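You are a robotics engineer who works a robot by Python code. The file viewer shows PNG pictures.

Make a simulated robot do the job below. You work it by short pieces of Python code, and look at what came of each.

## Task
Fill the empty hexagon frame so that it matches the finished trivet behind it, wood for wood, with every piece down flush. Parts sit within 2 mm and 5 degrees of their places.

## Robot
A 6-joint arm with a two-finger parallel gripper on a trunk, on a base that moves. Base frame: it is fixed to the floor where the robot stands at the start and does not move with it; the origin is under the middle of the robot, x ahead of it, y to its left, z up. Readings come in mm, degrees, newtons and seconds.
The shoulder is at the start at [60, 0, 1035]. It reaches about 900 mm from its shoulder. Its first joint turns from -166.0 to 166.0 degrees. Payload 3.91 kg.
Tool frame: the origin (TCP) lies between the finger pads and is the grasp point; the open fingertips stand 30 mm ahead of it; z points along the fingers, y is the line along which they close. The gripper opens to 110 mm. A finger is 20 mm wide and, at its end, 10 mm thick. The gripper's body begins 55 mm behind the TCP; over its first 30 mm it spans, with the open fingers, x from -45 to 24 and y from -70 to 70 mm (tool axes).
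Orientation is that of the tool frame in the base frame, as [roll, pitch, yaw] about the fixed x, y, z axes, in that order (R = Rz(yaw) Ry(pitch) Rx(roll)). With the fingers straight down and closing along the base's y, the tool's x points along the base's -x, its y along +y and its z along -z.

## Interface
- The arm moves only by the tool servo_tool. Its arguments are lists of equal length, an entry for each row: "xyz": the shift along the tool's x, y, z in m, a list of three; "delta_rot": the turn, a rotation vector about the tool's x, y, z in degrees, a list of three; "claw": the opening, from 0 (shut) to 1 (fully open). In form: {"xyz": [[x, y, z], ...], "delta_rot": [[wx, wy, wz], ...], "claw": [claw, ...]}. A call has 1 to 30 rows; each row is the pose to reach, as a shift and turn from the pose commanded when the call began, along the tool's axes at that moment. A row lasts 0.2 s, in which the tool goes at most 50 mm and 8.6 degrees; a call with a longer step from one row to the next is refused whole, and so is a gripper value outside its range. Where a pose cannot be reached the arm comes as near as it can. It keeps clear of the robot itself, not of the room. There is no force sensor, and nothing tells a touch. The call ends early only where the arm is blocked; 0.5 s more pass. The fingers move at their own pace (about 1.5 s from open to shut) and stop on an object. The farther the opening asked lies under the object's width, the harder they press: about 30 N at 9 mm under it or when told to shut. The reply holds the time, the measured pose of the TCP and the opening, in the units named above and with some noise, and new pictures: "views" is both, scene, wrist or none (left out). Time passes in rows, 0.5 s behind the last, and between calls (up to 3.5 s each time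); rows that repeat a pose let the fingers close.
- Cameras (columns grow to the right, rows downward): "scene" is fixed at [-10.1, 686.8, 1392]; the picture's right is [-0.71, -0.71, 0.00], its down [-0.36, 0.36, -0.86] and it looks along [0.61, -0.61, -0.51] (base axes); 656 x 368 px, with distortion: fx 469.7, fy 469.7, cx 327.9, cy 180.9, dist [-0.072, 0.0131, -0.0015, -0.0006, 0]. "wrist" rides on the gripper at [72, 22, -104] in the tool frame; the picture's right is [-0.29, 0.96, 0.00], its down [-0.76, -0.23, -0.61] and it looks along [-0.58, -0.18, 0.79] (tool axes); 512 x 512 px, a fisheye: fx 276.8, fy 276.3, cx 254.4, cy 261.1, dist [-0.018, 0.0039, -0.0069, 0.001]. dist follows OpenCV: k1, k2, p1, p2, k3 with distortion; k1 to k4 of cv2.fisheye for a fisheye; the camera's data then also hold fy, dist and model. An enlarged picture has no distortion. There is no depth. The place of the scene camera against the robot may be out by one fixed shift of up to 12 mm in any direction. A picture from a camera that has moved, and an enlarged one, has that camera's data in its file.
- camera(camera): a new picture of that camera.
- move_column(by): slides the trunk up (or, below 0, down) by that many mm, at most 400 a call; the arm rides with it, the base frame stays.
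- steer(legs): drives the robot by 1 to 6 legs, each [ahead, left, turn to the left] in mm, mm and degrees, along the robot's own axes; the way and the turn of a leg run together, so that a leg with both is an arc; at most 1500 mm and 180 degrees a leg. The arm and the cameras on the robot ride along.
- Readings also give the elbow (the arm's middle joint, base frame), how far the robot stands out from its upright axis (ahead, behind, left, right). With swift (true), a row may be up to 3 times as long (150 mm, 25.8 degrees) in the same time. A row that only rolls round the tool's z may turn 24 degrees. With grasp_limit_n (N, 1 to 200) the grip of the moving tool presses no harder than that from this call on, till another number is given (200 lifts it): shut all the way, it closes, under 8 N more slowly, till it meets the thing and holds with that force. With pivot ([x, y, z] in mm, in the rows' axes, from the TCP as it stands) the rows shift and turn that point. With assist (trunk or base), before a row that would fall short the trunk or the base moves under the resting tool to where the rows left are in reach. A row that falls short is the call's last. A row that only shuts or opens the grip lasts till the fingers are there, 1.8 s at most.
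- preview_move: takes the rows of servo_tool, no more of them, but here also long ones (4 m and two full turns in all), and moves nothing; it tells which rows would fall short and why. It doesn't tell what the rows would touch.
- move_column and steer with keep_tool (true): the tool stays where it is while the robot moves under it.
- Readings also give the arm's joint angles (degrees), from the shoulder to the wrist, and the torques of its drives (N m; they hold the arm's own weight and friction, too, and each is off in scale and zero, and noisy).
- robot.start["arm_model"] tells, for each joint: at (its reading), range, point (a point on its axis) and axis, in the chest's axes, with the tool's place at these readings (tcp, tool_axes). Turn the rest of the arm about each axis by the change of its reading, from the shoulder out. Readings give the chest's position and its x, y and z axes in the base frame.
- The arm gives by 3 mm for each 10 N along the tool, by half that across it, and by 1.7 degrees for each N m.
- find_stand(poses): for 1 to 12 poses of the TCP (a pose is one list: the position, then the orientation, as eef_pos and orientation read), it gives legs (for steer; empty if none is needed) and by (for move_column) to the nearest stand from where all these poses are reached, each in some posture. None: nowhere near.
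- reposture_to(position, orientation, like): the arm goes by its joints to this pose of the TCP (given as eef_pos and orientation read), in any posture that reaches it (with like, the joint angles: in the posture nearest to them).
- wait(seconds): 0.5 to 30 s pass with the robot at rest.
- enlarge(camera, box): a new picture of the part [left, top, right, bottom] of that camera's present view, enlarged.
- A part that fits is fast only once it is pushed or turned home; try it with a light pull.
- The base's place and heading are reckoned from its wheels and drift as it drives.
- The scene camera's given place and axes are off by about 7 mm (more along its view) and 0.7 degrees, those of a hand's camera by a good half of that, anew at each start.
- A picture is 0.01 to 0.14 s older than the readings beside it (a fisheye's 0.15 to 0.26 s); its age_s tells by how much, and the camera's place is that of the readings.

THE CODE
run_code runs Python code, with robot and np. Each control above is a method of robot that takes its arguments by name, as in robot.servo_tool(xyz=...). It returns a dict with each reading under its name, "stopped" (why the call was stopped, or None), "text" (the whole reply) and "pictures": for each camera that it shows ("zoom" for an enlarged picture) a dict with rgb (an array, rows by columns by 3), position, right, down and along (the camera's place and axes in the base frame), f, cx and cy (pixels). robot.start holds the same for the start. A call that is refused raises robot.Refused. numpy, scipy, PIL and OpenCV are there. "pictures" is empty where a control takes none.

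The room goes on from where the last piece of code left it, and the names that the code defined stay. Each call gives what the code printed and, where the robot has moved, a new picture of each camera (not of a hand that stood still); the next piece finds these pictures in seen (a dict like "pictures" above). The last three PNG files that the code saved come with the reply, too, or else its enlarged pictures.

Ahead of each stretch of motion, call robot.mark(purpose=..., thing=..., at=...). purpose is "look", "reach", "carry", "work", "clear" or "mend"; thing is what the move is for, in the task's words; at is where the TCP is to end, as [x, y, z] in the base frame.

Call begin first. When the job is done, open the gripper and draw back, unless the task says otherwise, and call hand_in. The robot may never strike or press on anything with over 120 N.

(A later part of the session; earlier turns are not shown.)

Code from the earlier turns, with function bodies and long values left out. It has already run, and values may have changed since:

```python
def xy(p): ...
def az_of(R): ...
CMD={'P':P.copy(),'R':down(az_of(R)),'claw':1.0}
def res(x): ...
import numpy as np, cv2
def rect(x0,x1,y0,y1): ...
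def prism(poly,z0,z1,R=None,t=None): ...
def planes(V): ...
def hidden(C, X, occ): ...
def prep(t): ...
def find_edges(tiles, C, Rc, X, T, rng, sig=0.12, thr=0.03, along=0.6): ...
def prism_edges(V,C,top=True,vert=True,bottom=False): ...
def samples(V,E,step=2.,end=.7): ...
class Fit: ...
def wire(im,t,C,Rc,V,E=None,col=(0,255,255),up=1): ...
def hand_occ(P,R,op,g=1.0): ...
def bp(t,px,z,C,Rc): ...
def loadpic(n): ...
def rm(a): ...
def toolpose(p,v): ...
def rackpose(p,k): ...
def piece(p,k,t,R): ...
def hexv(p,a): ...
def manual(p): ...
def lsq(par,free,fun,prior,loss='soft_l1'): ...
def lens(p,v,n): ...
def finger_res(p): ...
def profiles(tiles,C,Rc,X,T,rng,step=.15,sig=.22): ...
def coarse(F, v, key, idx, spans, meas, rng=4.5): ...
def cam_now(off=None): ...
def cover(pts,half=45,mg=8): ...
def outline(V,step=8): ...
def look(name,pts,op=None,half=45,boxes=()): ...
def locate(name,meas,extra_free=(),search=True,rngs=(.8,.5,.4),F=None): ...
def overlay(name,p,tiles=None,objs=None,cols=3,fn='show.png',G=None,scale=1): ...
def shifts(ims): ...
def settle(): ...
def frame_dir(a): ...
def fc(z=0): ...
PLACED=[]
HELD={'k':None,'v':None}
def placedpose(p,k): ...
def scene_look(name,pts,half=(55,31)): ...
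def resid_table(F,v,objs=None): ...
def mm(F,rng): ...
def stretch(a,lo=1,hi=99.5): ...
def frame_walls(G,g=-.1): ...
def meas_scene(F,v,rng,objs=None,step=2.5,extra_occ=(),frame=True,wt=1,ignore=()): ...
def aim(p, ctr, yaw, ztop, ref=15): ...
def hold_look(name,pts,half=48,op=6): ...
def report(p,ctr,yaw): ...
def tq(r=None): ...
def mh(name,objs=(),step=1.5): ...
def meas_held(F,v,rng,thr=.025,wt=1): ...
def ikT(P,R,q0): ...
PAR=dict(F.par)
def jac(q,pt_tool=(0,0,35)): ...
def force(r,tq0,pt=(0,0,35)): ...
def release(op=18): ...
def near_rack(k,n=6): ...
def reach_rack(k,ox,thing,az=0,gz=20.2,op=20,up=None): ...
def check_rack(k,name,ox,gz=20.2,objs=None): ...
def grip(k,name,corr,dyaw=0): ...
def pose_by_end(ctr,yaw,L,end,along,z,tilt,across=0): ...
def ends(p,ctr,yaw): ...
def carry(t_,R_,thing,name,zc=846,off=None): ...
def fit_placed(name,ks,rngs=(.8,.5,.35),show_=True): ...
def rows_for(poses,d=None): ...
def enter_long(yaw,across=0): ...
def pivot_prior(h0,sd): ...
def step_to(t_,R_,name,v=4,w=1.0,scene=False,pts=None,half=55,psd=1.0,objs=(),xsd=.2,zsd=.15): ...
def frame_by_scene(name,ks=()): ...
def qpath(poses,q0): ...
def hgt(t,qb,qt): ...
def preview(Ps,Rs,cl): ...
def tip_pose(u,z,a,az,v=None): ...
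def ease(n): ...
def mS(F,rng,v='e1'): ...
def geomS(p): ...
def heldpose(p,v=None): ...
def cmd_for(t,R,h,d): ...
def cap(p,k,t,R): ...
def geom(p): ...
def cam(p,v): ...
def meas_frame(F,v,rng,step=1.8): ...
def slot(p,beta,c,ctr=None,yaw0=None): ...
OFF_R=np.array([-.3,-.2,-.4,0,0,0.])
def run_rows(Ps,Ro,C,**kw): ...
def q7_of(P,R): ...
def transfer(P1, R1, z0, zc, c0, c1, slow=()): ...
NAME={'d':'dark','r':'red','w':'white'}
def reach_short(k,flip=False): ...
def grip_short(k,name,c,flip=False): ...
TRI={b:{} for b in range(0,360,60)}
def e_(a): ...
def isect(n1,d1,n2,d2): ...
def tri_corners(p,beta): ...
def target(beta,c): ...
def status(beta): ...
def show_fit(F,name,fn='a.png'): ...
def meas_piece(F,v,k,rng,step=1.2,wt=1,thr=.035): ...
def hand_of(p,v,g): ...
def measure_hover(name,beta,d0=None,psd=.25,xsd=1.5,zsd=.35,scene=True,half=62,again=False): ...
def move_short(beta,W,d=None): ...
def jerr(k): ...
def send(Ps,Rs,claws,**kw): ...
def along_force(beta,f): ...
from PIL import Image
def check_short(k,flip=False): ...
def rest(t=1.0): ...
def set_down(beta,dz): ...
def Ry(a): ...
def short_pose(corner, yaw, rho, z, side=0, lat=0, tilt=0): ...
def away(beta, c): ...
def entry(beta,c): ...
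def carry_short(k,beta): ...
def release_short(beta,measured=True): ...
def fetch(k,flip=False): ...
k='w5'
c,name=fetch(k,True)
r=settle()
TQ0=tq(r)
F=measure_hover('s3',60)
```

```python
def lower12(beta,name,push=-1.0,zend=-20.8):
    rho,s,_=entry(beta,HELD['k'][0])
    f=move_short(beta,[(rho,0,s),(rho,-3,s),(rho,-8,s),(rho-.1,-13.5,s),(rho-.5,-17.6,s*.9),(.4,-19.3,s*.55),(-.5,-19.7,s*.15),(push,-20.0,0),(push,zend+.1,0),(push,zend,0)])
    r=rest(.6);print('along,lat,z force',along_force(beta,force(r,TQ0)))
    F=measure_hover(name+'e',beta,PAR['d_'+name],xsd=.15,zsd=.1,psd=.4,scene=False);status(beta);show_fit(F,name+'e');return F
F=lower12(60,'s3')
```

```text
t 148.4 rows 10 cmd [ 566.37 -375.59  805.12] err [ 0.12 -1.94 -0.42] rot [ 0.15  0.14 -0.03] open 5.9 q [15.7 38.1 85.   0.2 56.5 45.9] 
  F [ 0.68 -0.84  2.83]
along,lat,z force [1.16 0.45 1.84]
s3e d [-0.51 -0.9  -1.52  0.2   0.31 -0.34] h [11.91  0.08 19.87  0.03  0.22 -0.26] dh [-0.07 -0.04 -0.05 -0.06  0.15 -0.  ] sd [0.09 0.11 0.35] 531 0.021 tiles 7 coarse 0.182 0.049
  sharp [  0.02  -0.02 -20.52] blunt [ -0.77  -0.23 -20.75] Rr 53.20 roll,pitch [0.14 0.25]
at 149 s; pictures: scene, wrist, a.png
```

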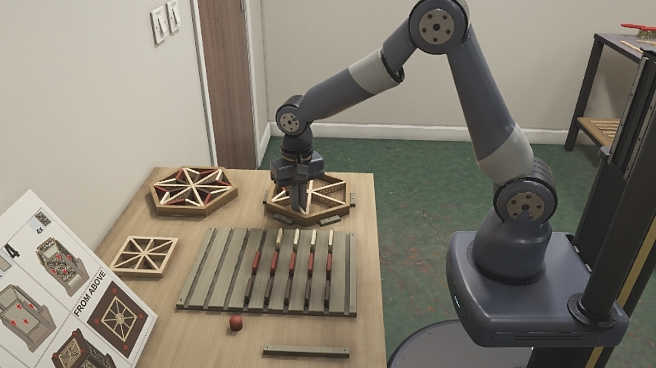

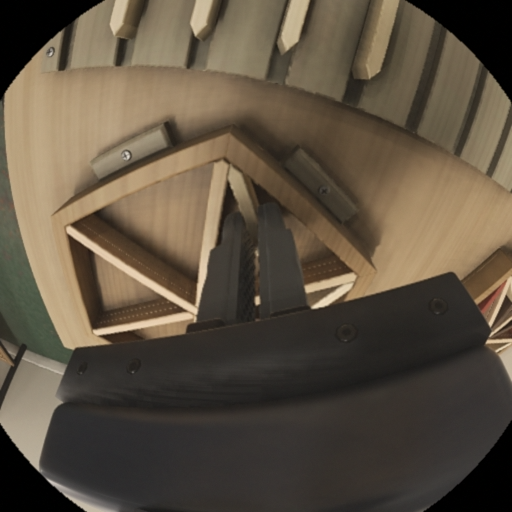

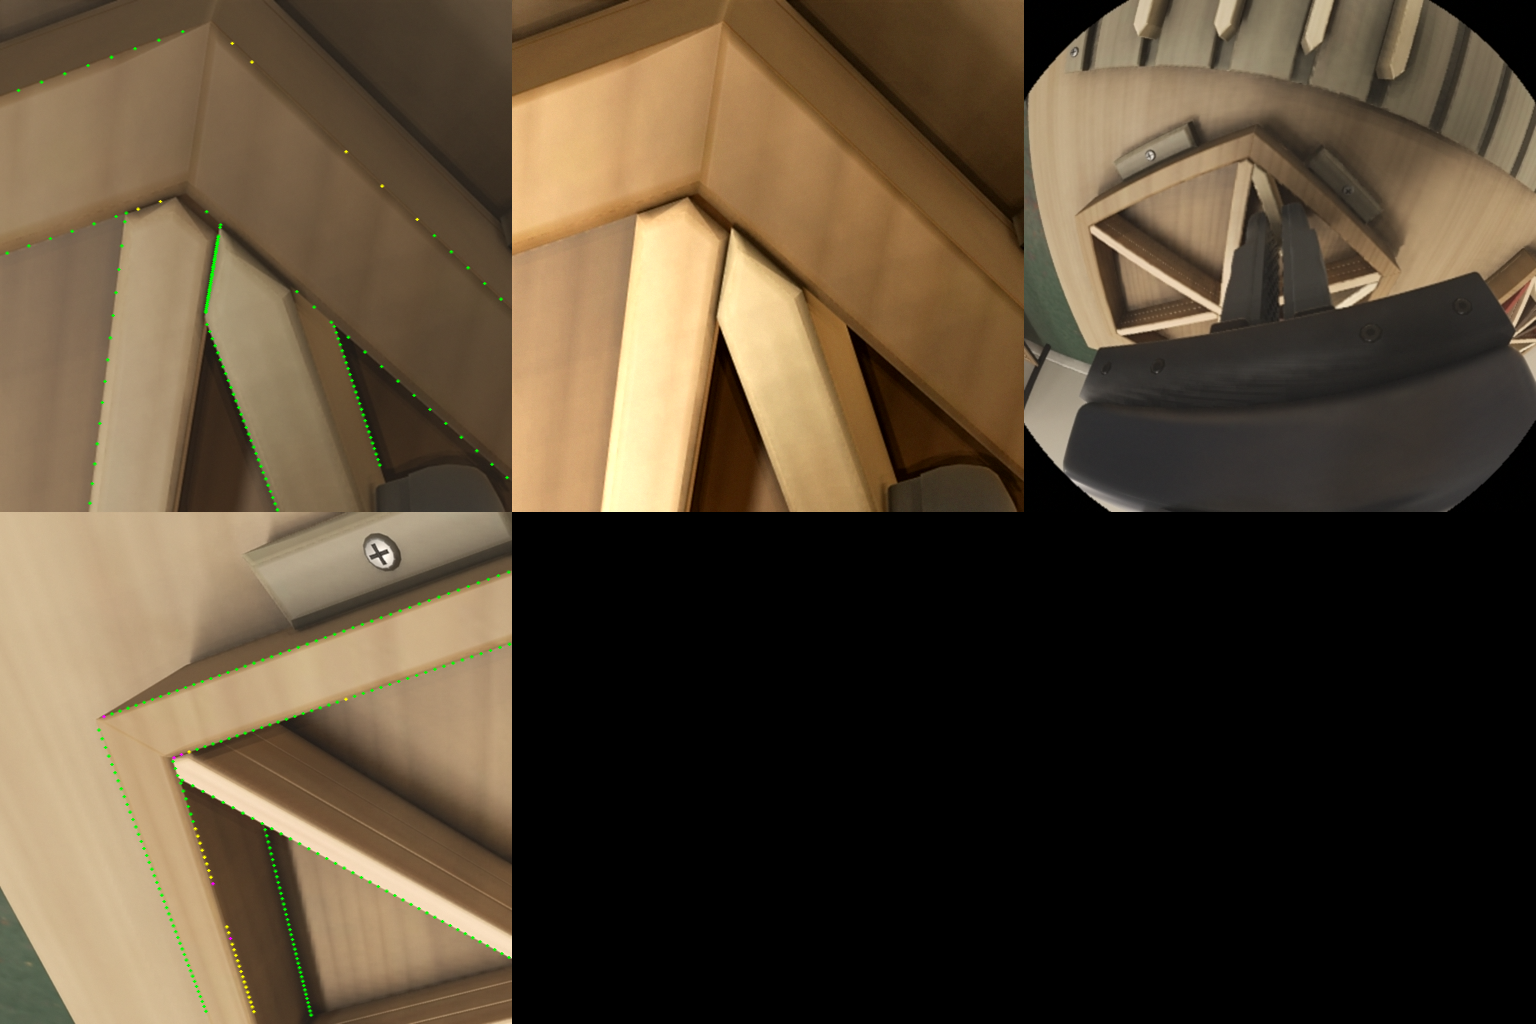

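```python
_fetch=fetch
def fetch(k,flip=False):
    OFF_R[:3]=[-1.4+.36*int(k[1]),.6,-.7];return _fetch(k,flip)
release_short(60)
k='d1';c,name=fetch(k)
```

```text
t 150.1 rows 1 cmd [ 566.37 -375.59  805.12] err [-0.06 -1.1  -0.62] rot [ 0.15  0.14 -0.13] open 9.8 q [15.7 38.2 85.1  0.2 56.5 46. ] 
  F after [ 0.26 -0.04 -0.27]
t 153.6 rows 17 cmd [487.87 -96.72 805.59] err [ 2.15 -1.23 -0.79] rot [ 0.1  -0.1   0.08] open 17.6 q [-22.2  31.2  96.9   0.1  51.8 113.7] 
g_d1 off [-0.65  0.69 -1.25  0.09  0.01  0.02] sd [0.03 0.15 0.12 0.1  0.05 0.06] n,med 217 0.027 ('coarse', array([ 0.4 , -0.4 , -0.8 ,  0.33]), np.float64(0.25), np.float64(0.048))
corr [-0.39 -0.1   0.55]
at 154 s; pictures: scene, wrist, a.png, b.png
```

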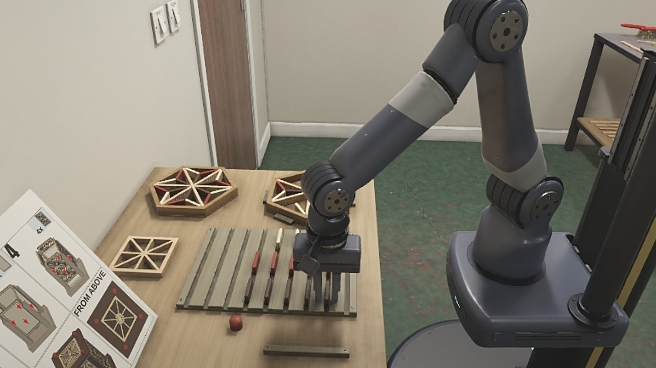

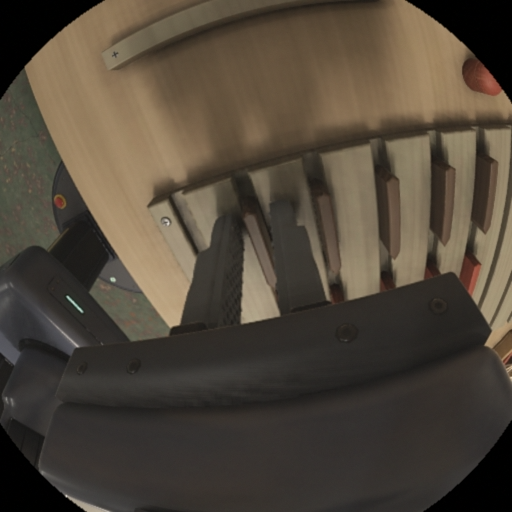

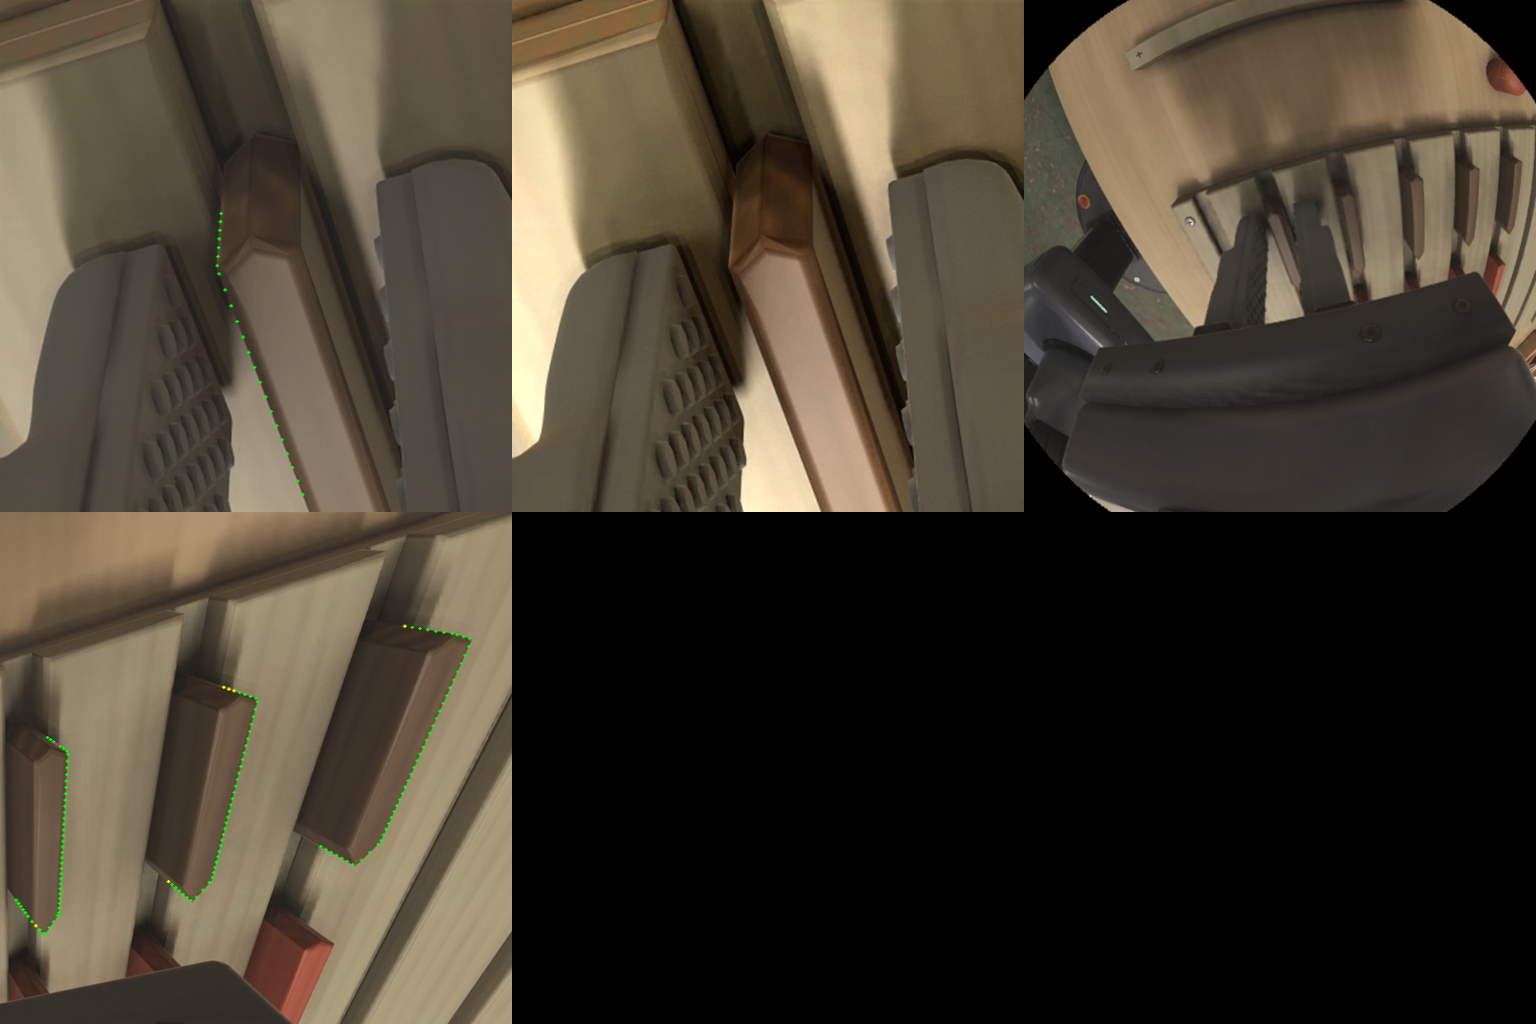

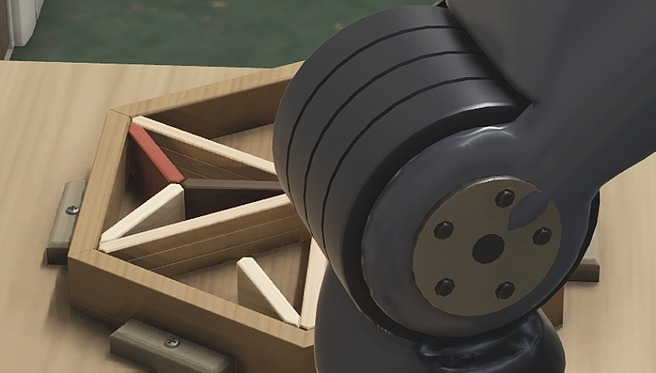

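```python
def take(k,name,c,beta,hn,flip=False):
    c=c.copy()
    if abs(c[0])<.6 and abs(c[1])<.6: c[:2]=0
    if abs(c[2])<1.: c[2]=0
    r=grip_short(k,name,c,flip);r=carry_short(k,beta);r=settle()
    global TQ0;TQ0=tq(r)
    F=measure_hover(hn,beta);status(beta);show_fit(F,hn);return F
F=take(k,name,c,60,'s4')
```

```text
t 154.9 rows 1 cmd [487.87 -96.72 805.59] err [ 2.09 -1.31 -0.29] rot [0.   0.   0.08] open 6.1 q [-22.2  31.2  96.9   0.   52.  113.8] 
t 158.1 rows 15 cmd [ 568.31 -400.38  827.99] err [ 0.06 -2.25  1.11] rot [-0.07  0.17 -0.02] open 6.1 q [ 18.4  37.2  81.6  -0.2  61.  105.3] 
s4 d [ 0.51 -0.35 -0.25 -0.07  0.05 -0.24] h [-12.63   0.1   19.88   0.17   0.02  -0.23] dh [ 0.29 -0.08  0.25  0.05  0.02 -0.01] sd [0.11 0.22 0.24] 793 0.028 tiles 8 coarse 0.183 0.055
  sharp [ 2.35 -0.01  3.51] blunt [ 1.26 -2.09  3.5 ] Rr 53.46 roll,pitch [-0.03  0.01]
  nb w5 sharp [ 0.35 -0.06] blunt [-0.56 -0.49]
at 159 s; pictures: scene, wrist, a.png
```

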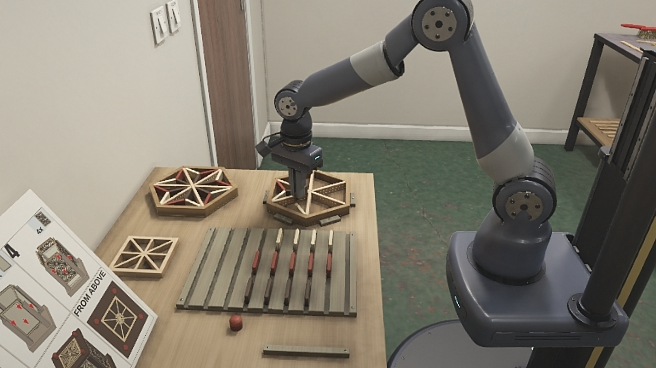

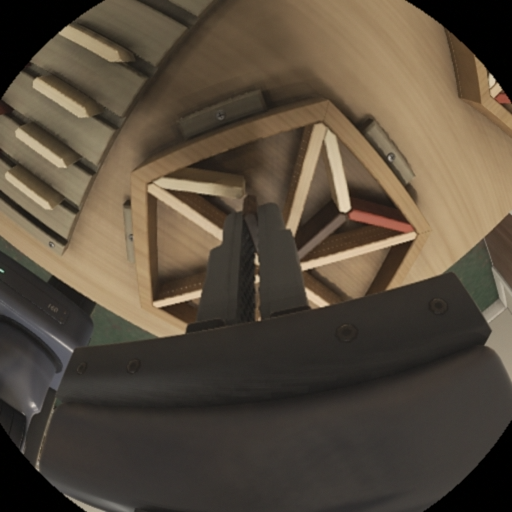

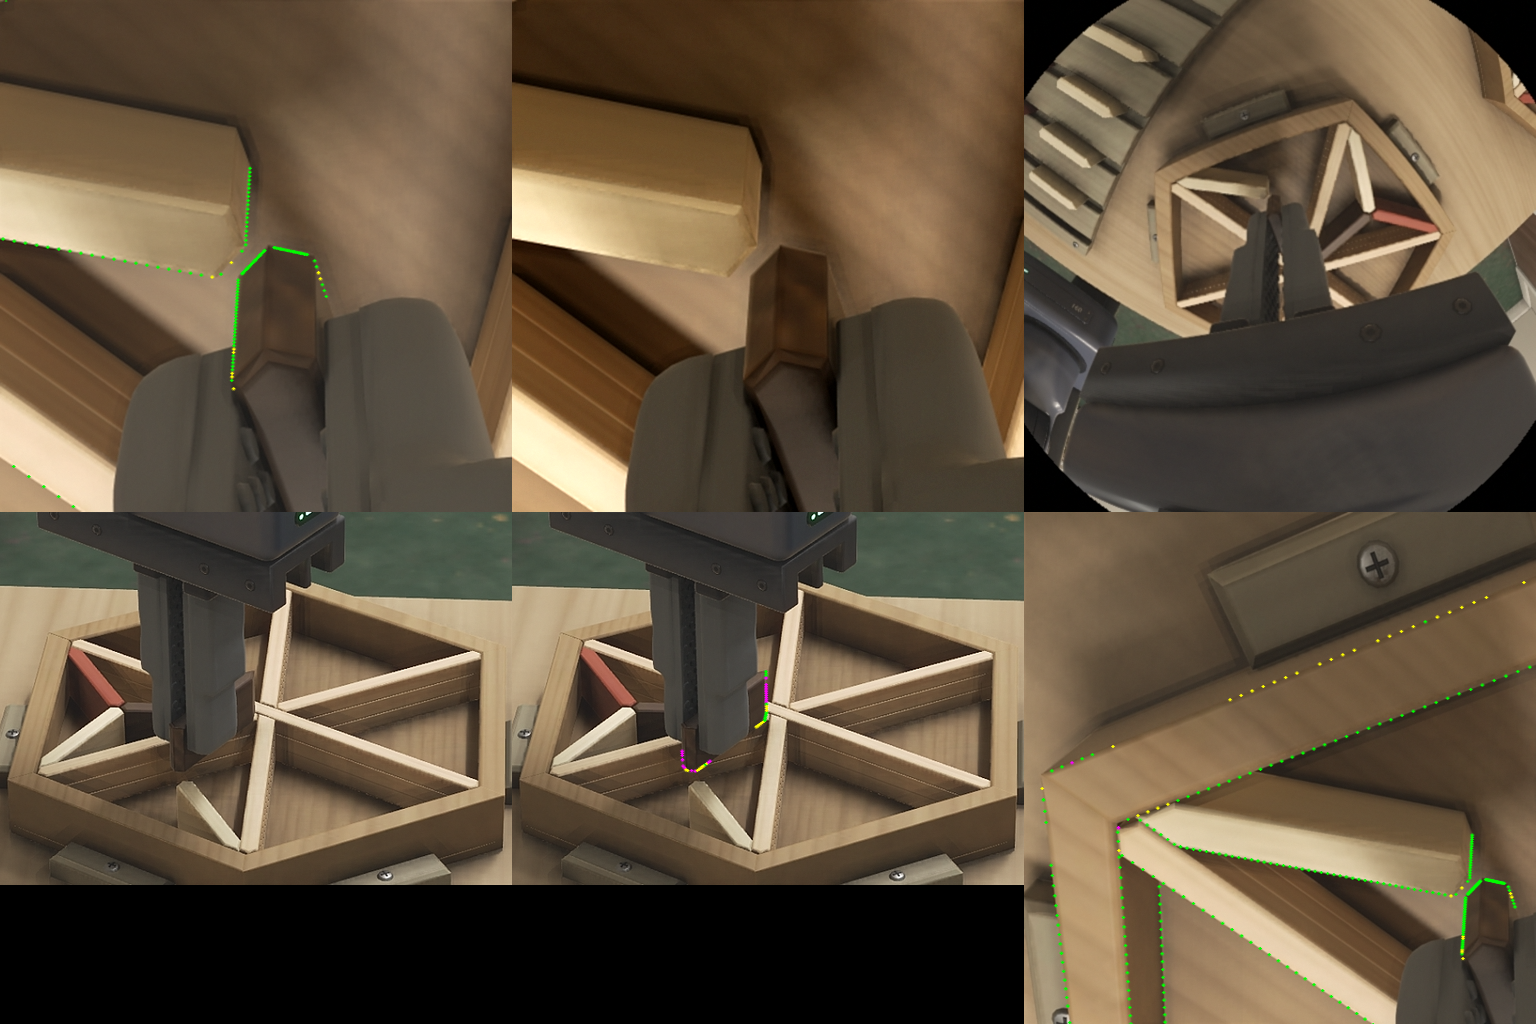

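```python
def entry(beta,c):
    n=len(TRI[beta]);return [(1.9,0,0),(1.5,2.0*away(beta,c) if n==1 else 0,0),(2.0,0,5)][n]
F=lower12(60,'s4')
```

```text
t 160.8 rows 10 cmd [ 565.32 -402.51  803.69] err [ 2.59 -0.79  2.01] rot [ 0.02 -0.04  0.01] open 6.1 q [ 18.8  39.2  83.4   0.   57.2 102.5] 
  F [3.21 3.04 6.77]
along,lat,z force [ 3.92 -1.66  4.99]
s4e d [ 1.21  0.34 -0.2   0.04 -0.08 -0.09] h [-12.48   0.16  19.97   0.14   0.25  -0.19] dh [ 0.16  0.06  0.09 -0.02  0.24  0.04] sd [0.1  0.12 0.37] 626 0.039 tiles 8 coarse 0.158 0.051
  sharp [  0.82  -0.2  -21.06] blunt [ -0.58  -0.03 -20.7 ] Rr 53.80 roll,pitch [-0.08 -0.4 ]
  nb w5 sharp [ 0.52 -0.05] blunt [-0.92 -0.42]
at 161 s; pictures: scene, wrist, a.png
```

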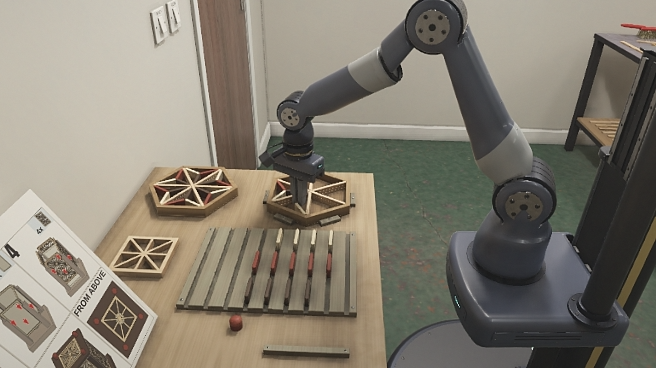

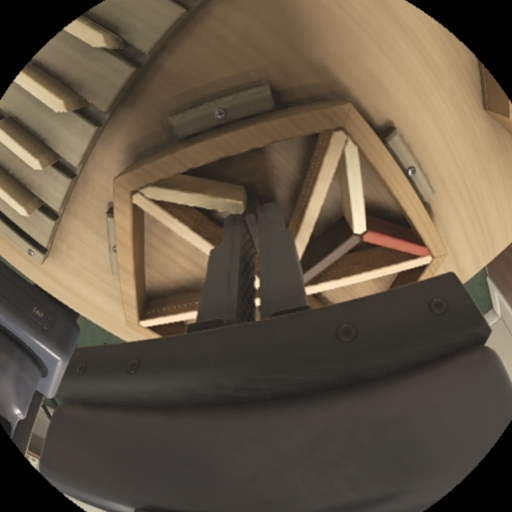

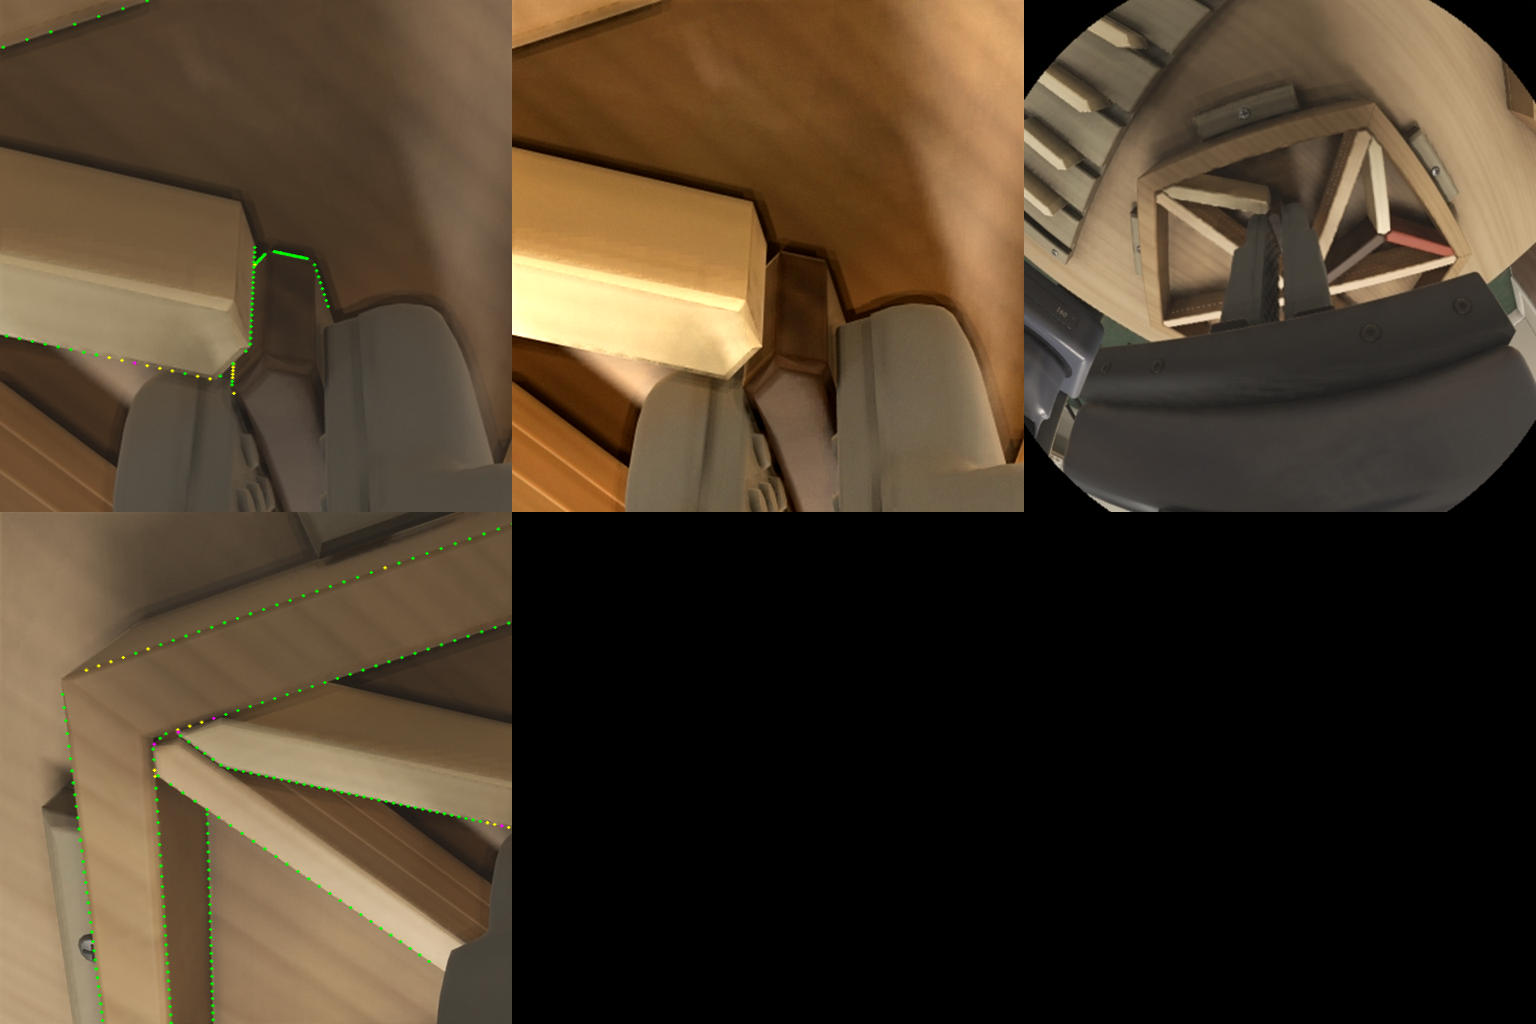

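```python
release_short(60)
k='r1';c,name=fetch(k)
```

```text
t 162.2 rows 1 cmd [ 565.32 -402.51  803.69] err [-0.36 -2.57 -0.99] rot [ 0.02 -0.04  0.11] open 9.7 q [ 18.9  39.2  83.6   0.   56.9 102.4] 
  F after [ 0.31 -0.11  0.47]
t 165.8 rows 16 cmd [ 487.65 -173.75  805.59] err [ 1.39  0.13 -0.29] rot [-0.1   0.   -0.02] open 17.6 q [-11.6  28.3 101.5   0.1  50.2 103.3] 
g_r1 off [ 0.21  0.78 -0.66  0.1  -0.17 -0.04] sd [0.04 0.1  0.13 0.11 0.09 0.03] n,med 224 0.034 ('coarse', array([1.2, 0.4, 0.8, 0. ]), np.float64(0.183), np.float64(0.052))
corr [-1.25 -0.18 -0.04]
at 166 s; pictures: scene, wrist, a.png, b.png
```

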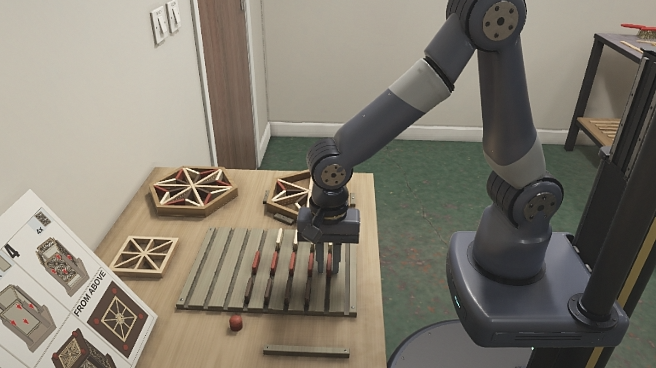

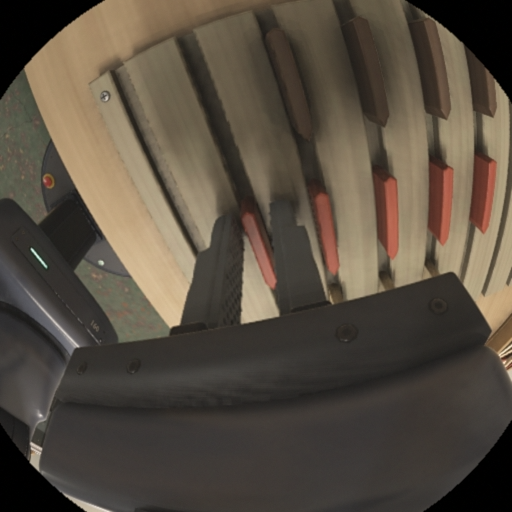

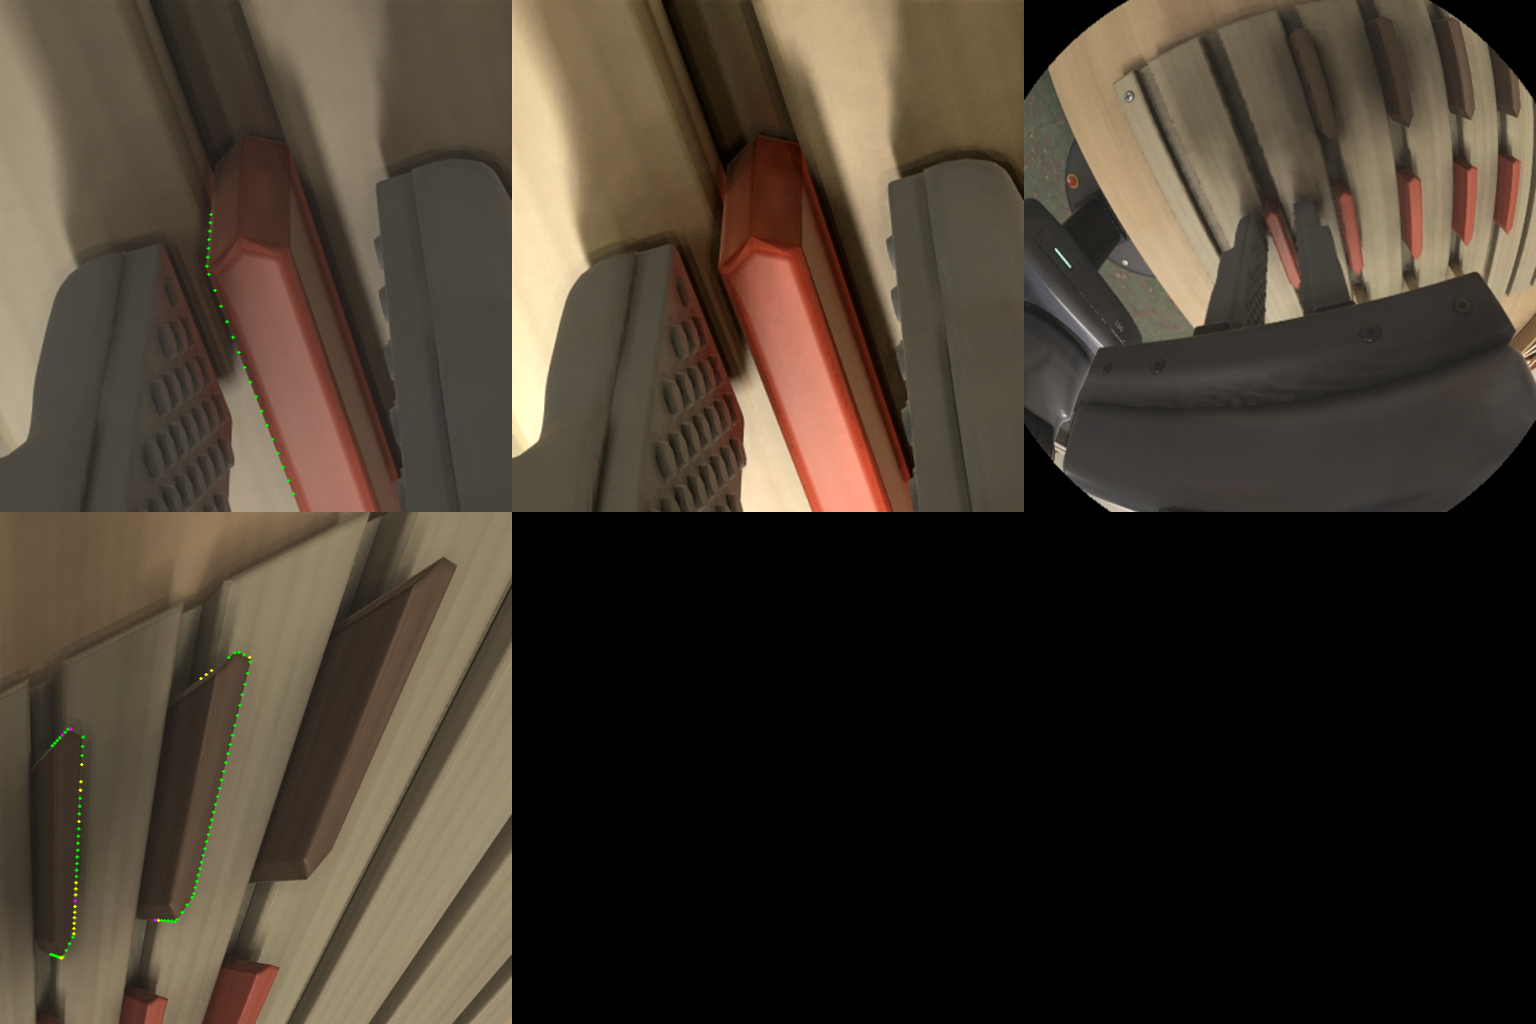

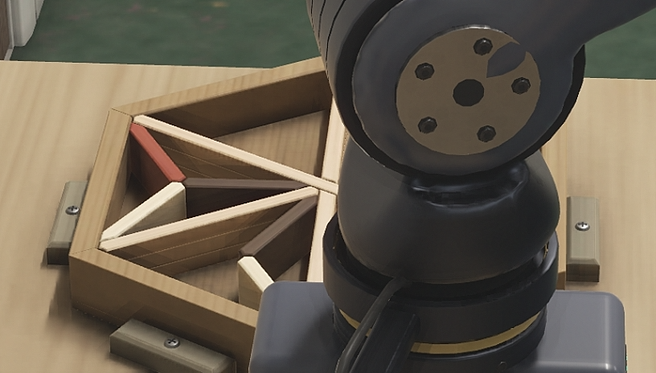

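```python
F=take(k,name,c,60,'s5')
```

```text
t 167.0 rows 2 cmd [ 486.4  -173.93  805.59] err [ 0.88 -0.14 -0.09] rot [-0.1   0.1  -0.02] open 6.1 q [-11.7  28.3 101.5   0.   50.1 103.4] 
t 170.7 rows 18 cmd [ 590.24 -389.62  831.83] err [ 0.33 -1.37  0.37] rot [-0.2   0.2  -0.18] open 6.1 q [ 16.1  41.7  73.5  -1.3  69.6 -13.5] 
s5 d [-0.08 -0.22 -0.8  -0.11  0.18 -0.38] h [-13.83   0.11  20.17   0.15  -0.06  -0.27] dh [-0.99 -0.07 -0.04  0.03 -0.06 -0.05] sd [0.08 0.15 0.22] 1329 0.041 tiles 12 coarse 0.166 0.051
  sharp [1.23 0.37 3.14] blunt [-0.26  0.08  7.72] Rr 53.70 roll,pitch [ 0.14 -5.01]
  nb w5 sharp [0.57 0.06] blunt [-0.81 -0.49]
  nb d1 sharp [ 0.4  -0.14] blunt [-0.72  0.2 ]
at 171 s; pictures: scene, wrist, a.png
```

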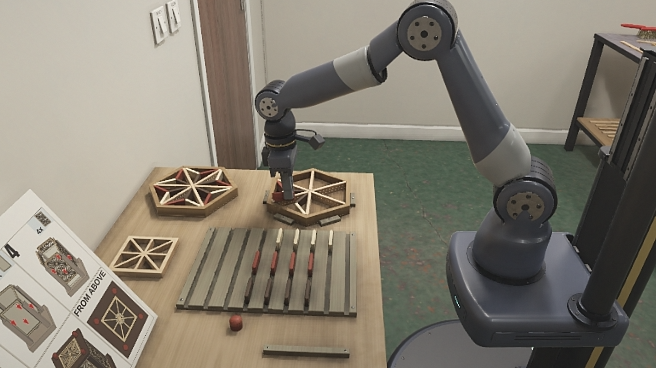

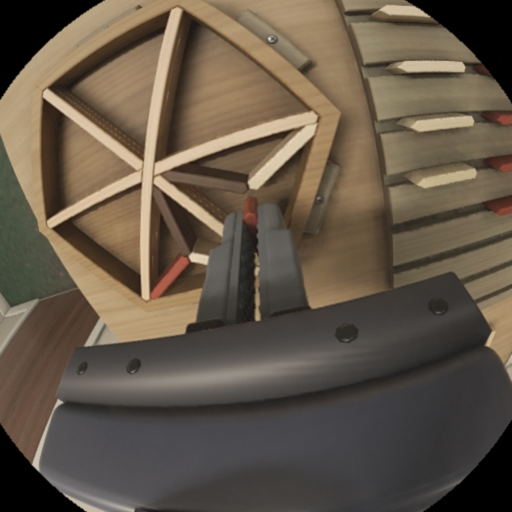

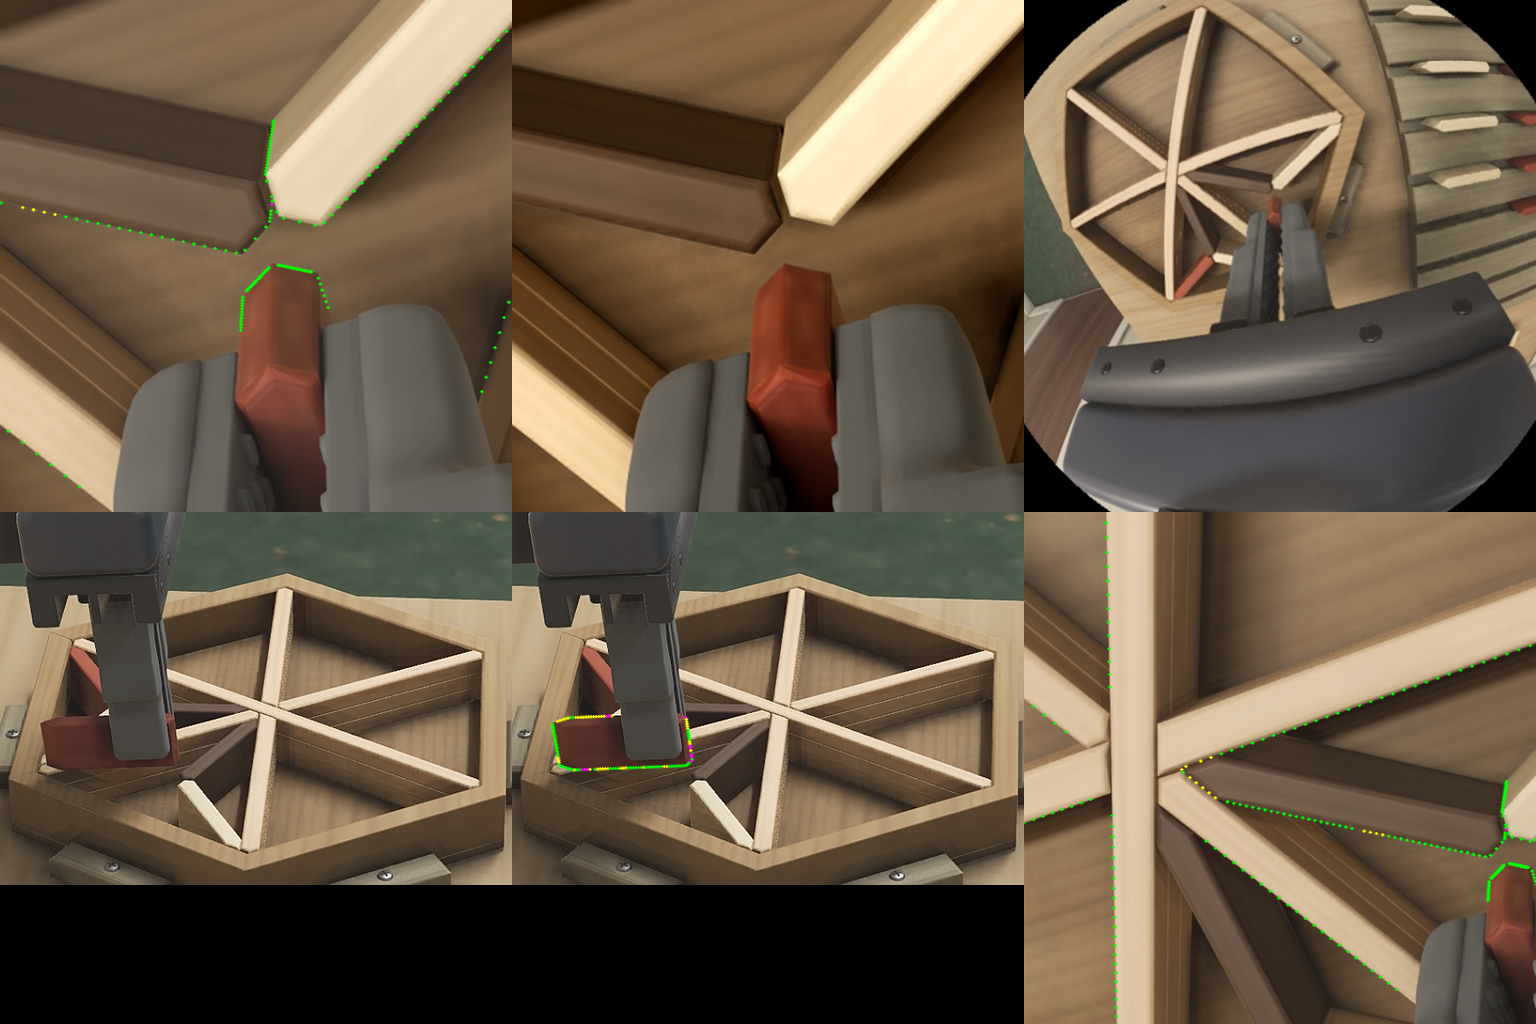

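```python
def blend_d(name):
    d=PAR['d_'+name].copy();d[2]=.5*(d[2]-1.2);return d
def lower3(beta,name,push=-.5,rho0=1.7,zend=-20.9):
    f=move_short(beta,[(rho0,0,0,0,5),(rho0-.2,-3.3,0,0,5),(.4,-3.9,0,0,5),(push,-4.1,0,0,5),(push,-4.5,0,0,3.4),(push+.1,-5.1,0,0,1.6),(push+.2,-5.7,0,0,.6),(push+.2,-5.9,0,0,.4)])
    r=rest(.5);f=along_force(beta,force(r,TQ0));print('entered: along,lat,z force',f)
    if f[2]>3.5 or np.linalg.norm(f)>5:
        r=rest(.5);print('HOLD',along_force(beta,force(r,TQ0)))
        F=measure_hover(name+'b',beta,PAR['d_'+name],xsd=.15,zsd=.1,psd=.8);status(beta);show_fit(F,name+'b');return F
    p=push+.4
    f=move_short(beta,[(p,-9,0,0,.1),(p,-14,0,0,0),(p,-18,0,0,0),(p,-20,0,0,0),(p,zend+.1,0,0,0),(p,zend,0,0,0)],blend_d(name))
    r=rest(.6);print('along,lat,z force',along_force(beta,force(r,TQ0)))
    F=measure_hover(name+'e',beta,PAR['d_'+name],xsd=.15,zsd=.1,psd=.4,scene=False);status(beta);show_fit(F,name+'e');return F
def lower12(beta,name,push=-.7,zend=-20.7):
    rho,s,_=entry(beta,HELD['k'][0]);co,yaw,_=target(beta,HELD['k'][0])
    W=[(rho,0,s),(rho,-3,s),(rho,-8,s),(rho-.1,-13.5,s),(rho-.5,-17.4,s*.9),(.4,-19.0,s*.55),(-.4,-19.4,s*.15),(push,-19.8,0),(push,zend+.1,0),(push,zend,0)]
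    f=move_short(beta,W,blend_d(name))
    r=rest(.6);print('along,lat,z force',along_force(beta,force(r,TQ0)))
    F=measure_hover(name+'e',beta,PAR['d_'+name],xsd=.15,zsd=.1,psd=.4,scene=False);status(beta);show_fit(F,name+'e');return F
F=lower3(60,'s5')
```

```text
t 173.0 rows 8 cmd [ 588.36 -389.54  819.74] err [-0.5  -1.31  0.06] rot [-0.27  0.11 -0.01] open 6.1 q [ 16.6  40.3  78.2   0.   61.8 -15.1] 
  F [-0.42  0.27  1.77]
entered: along,lat,z force [0.41 0.06 1.04]
t 174.9 rows 6 cmd [ 587.88 -389.54  804.66] err [ 1.33 -1.31 -0.66] rot [-0.17  0.01 -0.01] open 6.1 q [ 16.6  41.5  79.2   0.1  59.2 -15.1] 
  F [-0.6  -0.27  4.06]
along,lat,z force [0.01 0.   2.33]
Traceback (most recent call last):
  File "code111", line 12, in lower3
    F=measure_hover(name+'e',beta,PAR['d_'+name],xsd=.15,zsd=.1,psd=.4,scene=False);status(beta);show_fit(F,name+'e');return F
  File "code81", line 43, in measure_hover
    coarse(F,name,'h',(0,),[(2.5,51)],lambda:meas_piece(F,name,k,1,step=.6))
    ~~~~~~^^^^^^^^^^^^^^^^^^^^^^^^^^^^^^^^^^^^^^^^^^^^^^^^^^^^^^^^^^^^^^^^^^
  File "code23", line 34, in coarse
    p0=pr(F.par);J=[]
  File "code23", line 33, in pr
    return np.concatenate(out)
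           ~~~~~~~~~~~~~~^^^^^
ValueError: need at least one array to concatenate
at 176 s; pictures: scene, wrist, 812_zoom.png, 813_zoom.png, 814_zoom.png
```

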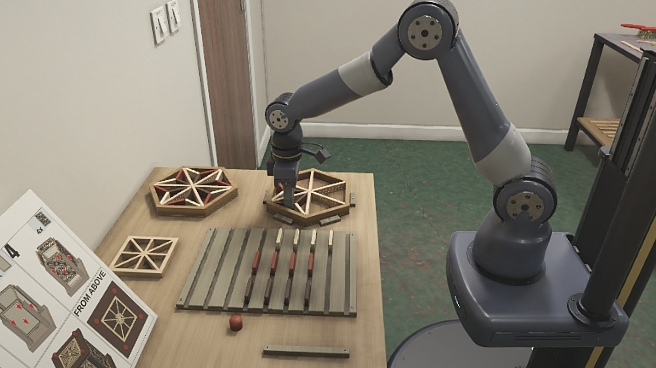

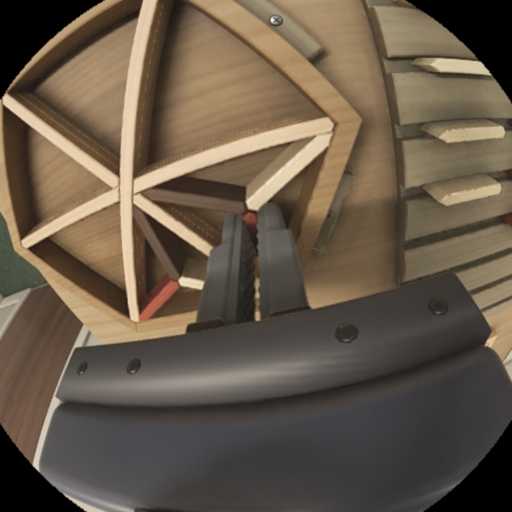

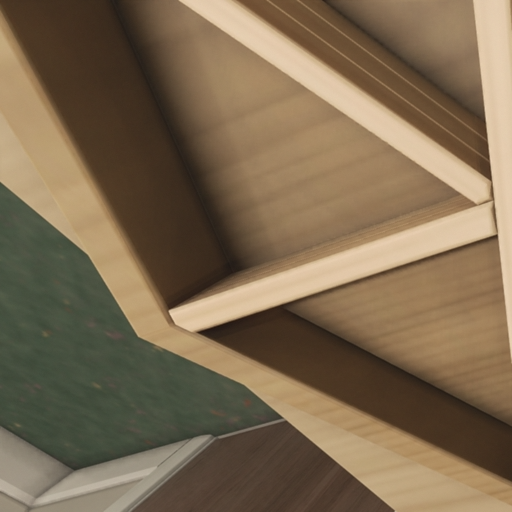

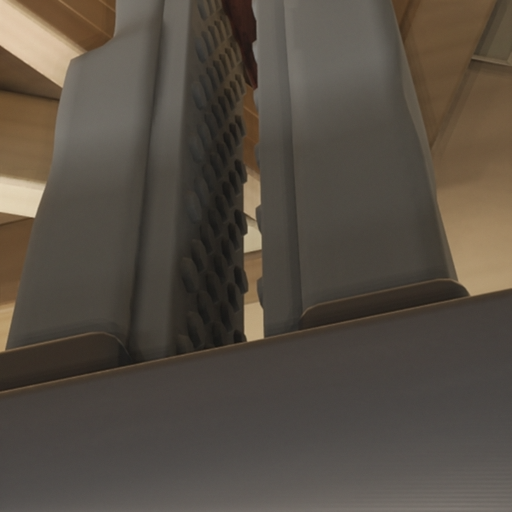

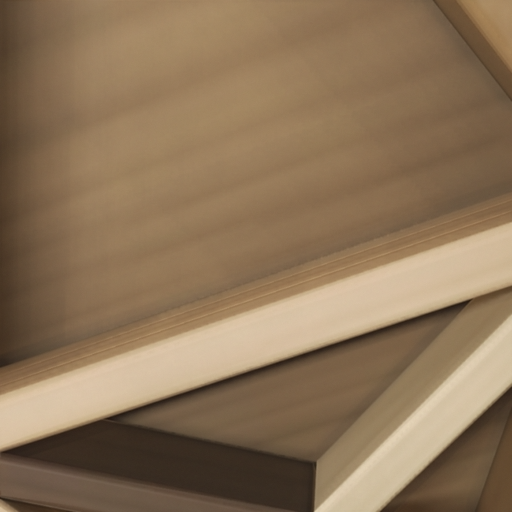

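```python
_coarse=coarse
def coarse(F,name,key,*a,**kw):
    try: return _coarse(F,name,key,*a,**kw)
    except ValueError:
        if key!='h': raise
        print('(held piece hidden)');return None
F=measure_hover('s5e',60,PAR['d_s5'],xsd=.15,zsd=.1,psd=.4,scene=False,again=True);status(60);show_fit(F,'s5e')
```

```text
(held piece hidden)
s5e d [-0.23 -0.38 -0.97 -0.16  0.14 -0.12] h [-13.83   0.11  20.17   0.15  -0.06  -0.27] dh [0. 0. 0. 0. 0. 0.] sd [0.15 0.14 0.4 ] 1102 0.032 tiles 14 coarse 0.174 0.053
  sharp [  0.56  -0.3  -20.84] blunt [ -0.87   0.01 -20.88] Rr 53.84 roll,pitch [0.05 0.04]
  nb w5 sharp [0.43 0.05] blunt [-0.93 -0.61]
  nb d1 sharp [ 0.42 -0.05] blunt [-0.73  0.66]
at 176 s; pictures: a.png
```

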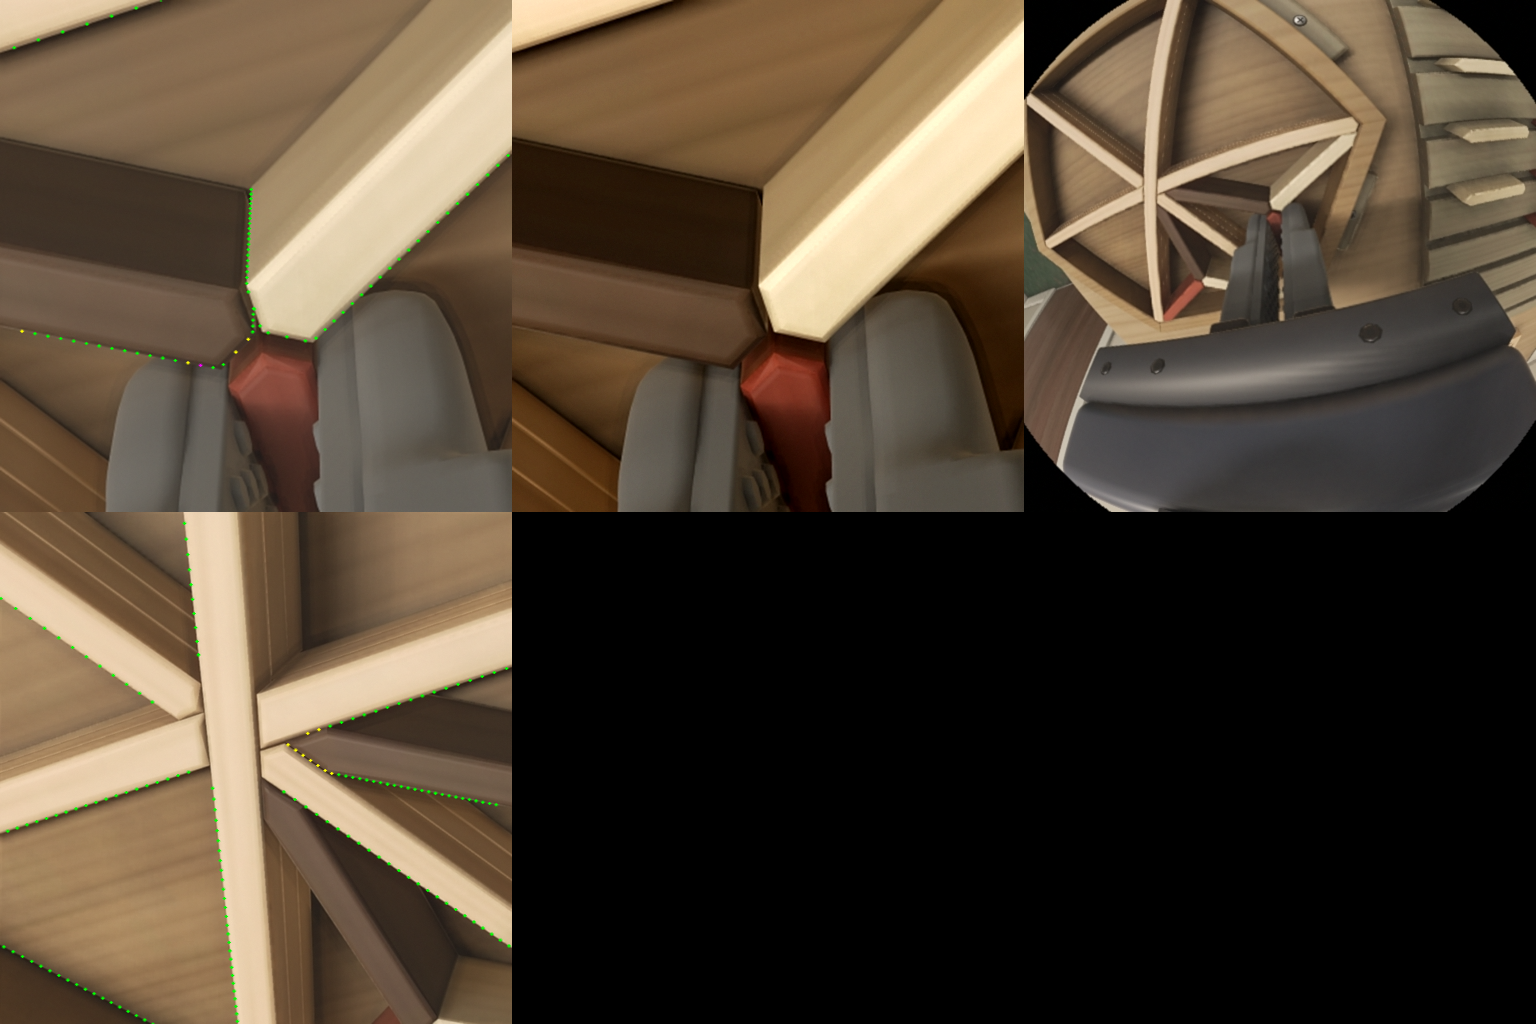

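```python
def fetch(k,flip=False):
    OFF_R[:3]=[-.9+.27*int(k[1]),.9 if not flip else .6,-.7];return _fetch(k,flip)
release_short(60)
k='d2';c,name=fetch(k)
```

```text
t 176.1 rows 1 cmd [ 587.88 -389.54  804.66] err [ 0.2  -2.57 -0.46] rot [-0.17  0.11 -0.01] open 9.7 q [ 16.6  41.5  79.3   0.1  59.2 -15.2] 
  F after [-0.35 -0.    2.26]
t 180.6 rows 21 cmd [523.2  -97.12 805.59] err [ 1.36 -0.58 -0.39] rot [ 0.2   0.3  -0.01] open 17.9 q [-20.1  35.2  90.2   0.3  54.7 111.6] 
g_d2 off [ 0.25  0.24 -1.43  0.09  0.07 -0.02] sd [0.04 0.15 0.13 0.12 0.08 0.07] n,med 169 0.023 ('coarse', array([ 0.4 , -1.2 , -0.8 ,  0.33]), np.float64(0.238), np.float64(0.056))
corr [-0.61  0.66  0.73]
at 181 s; pictures: scene, wrist, a.png, b.png
```

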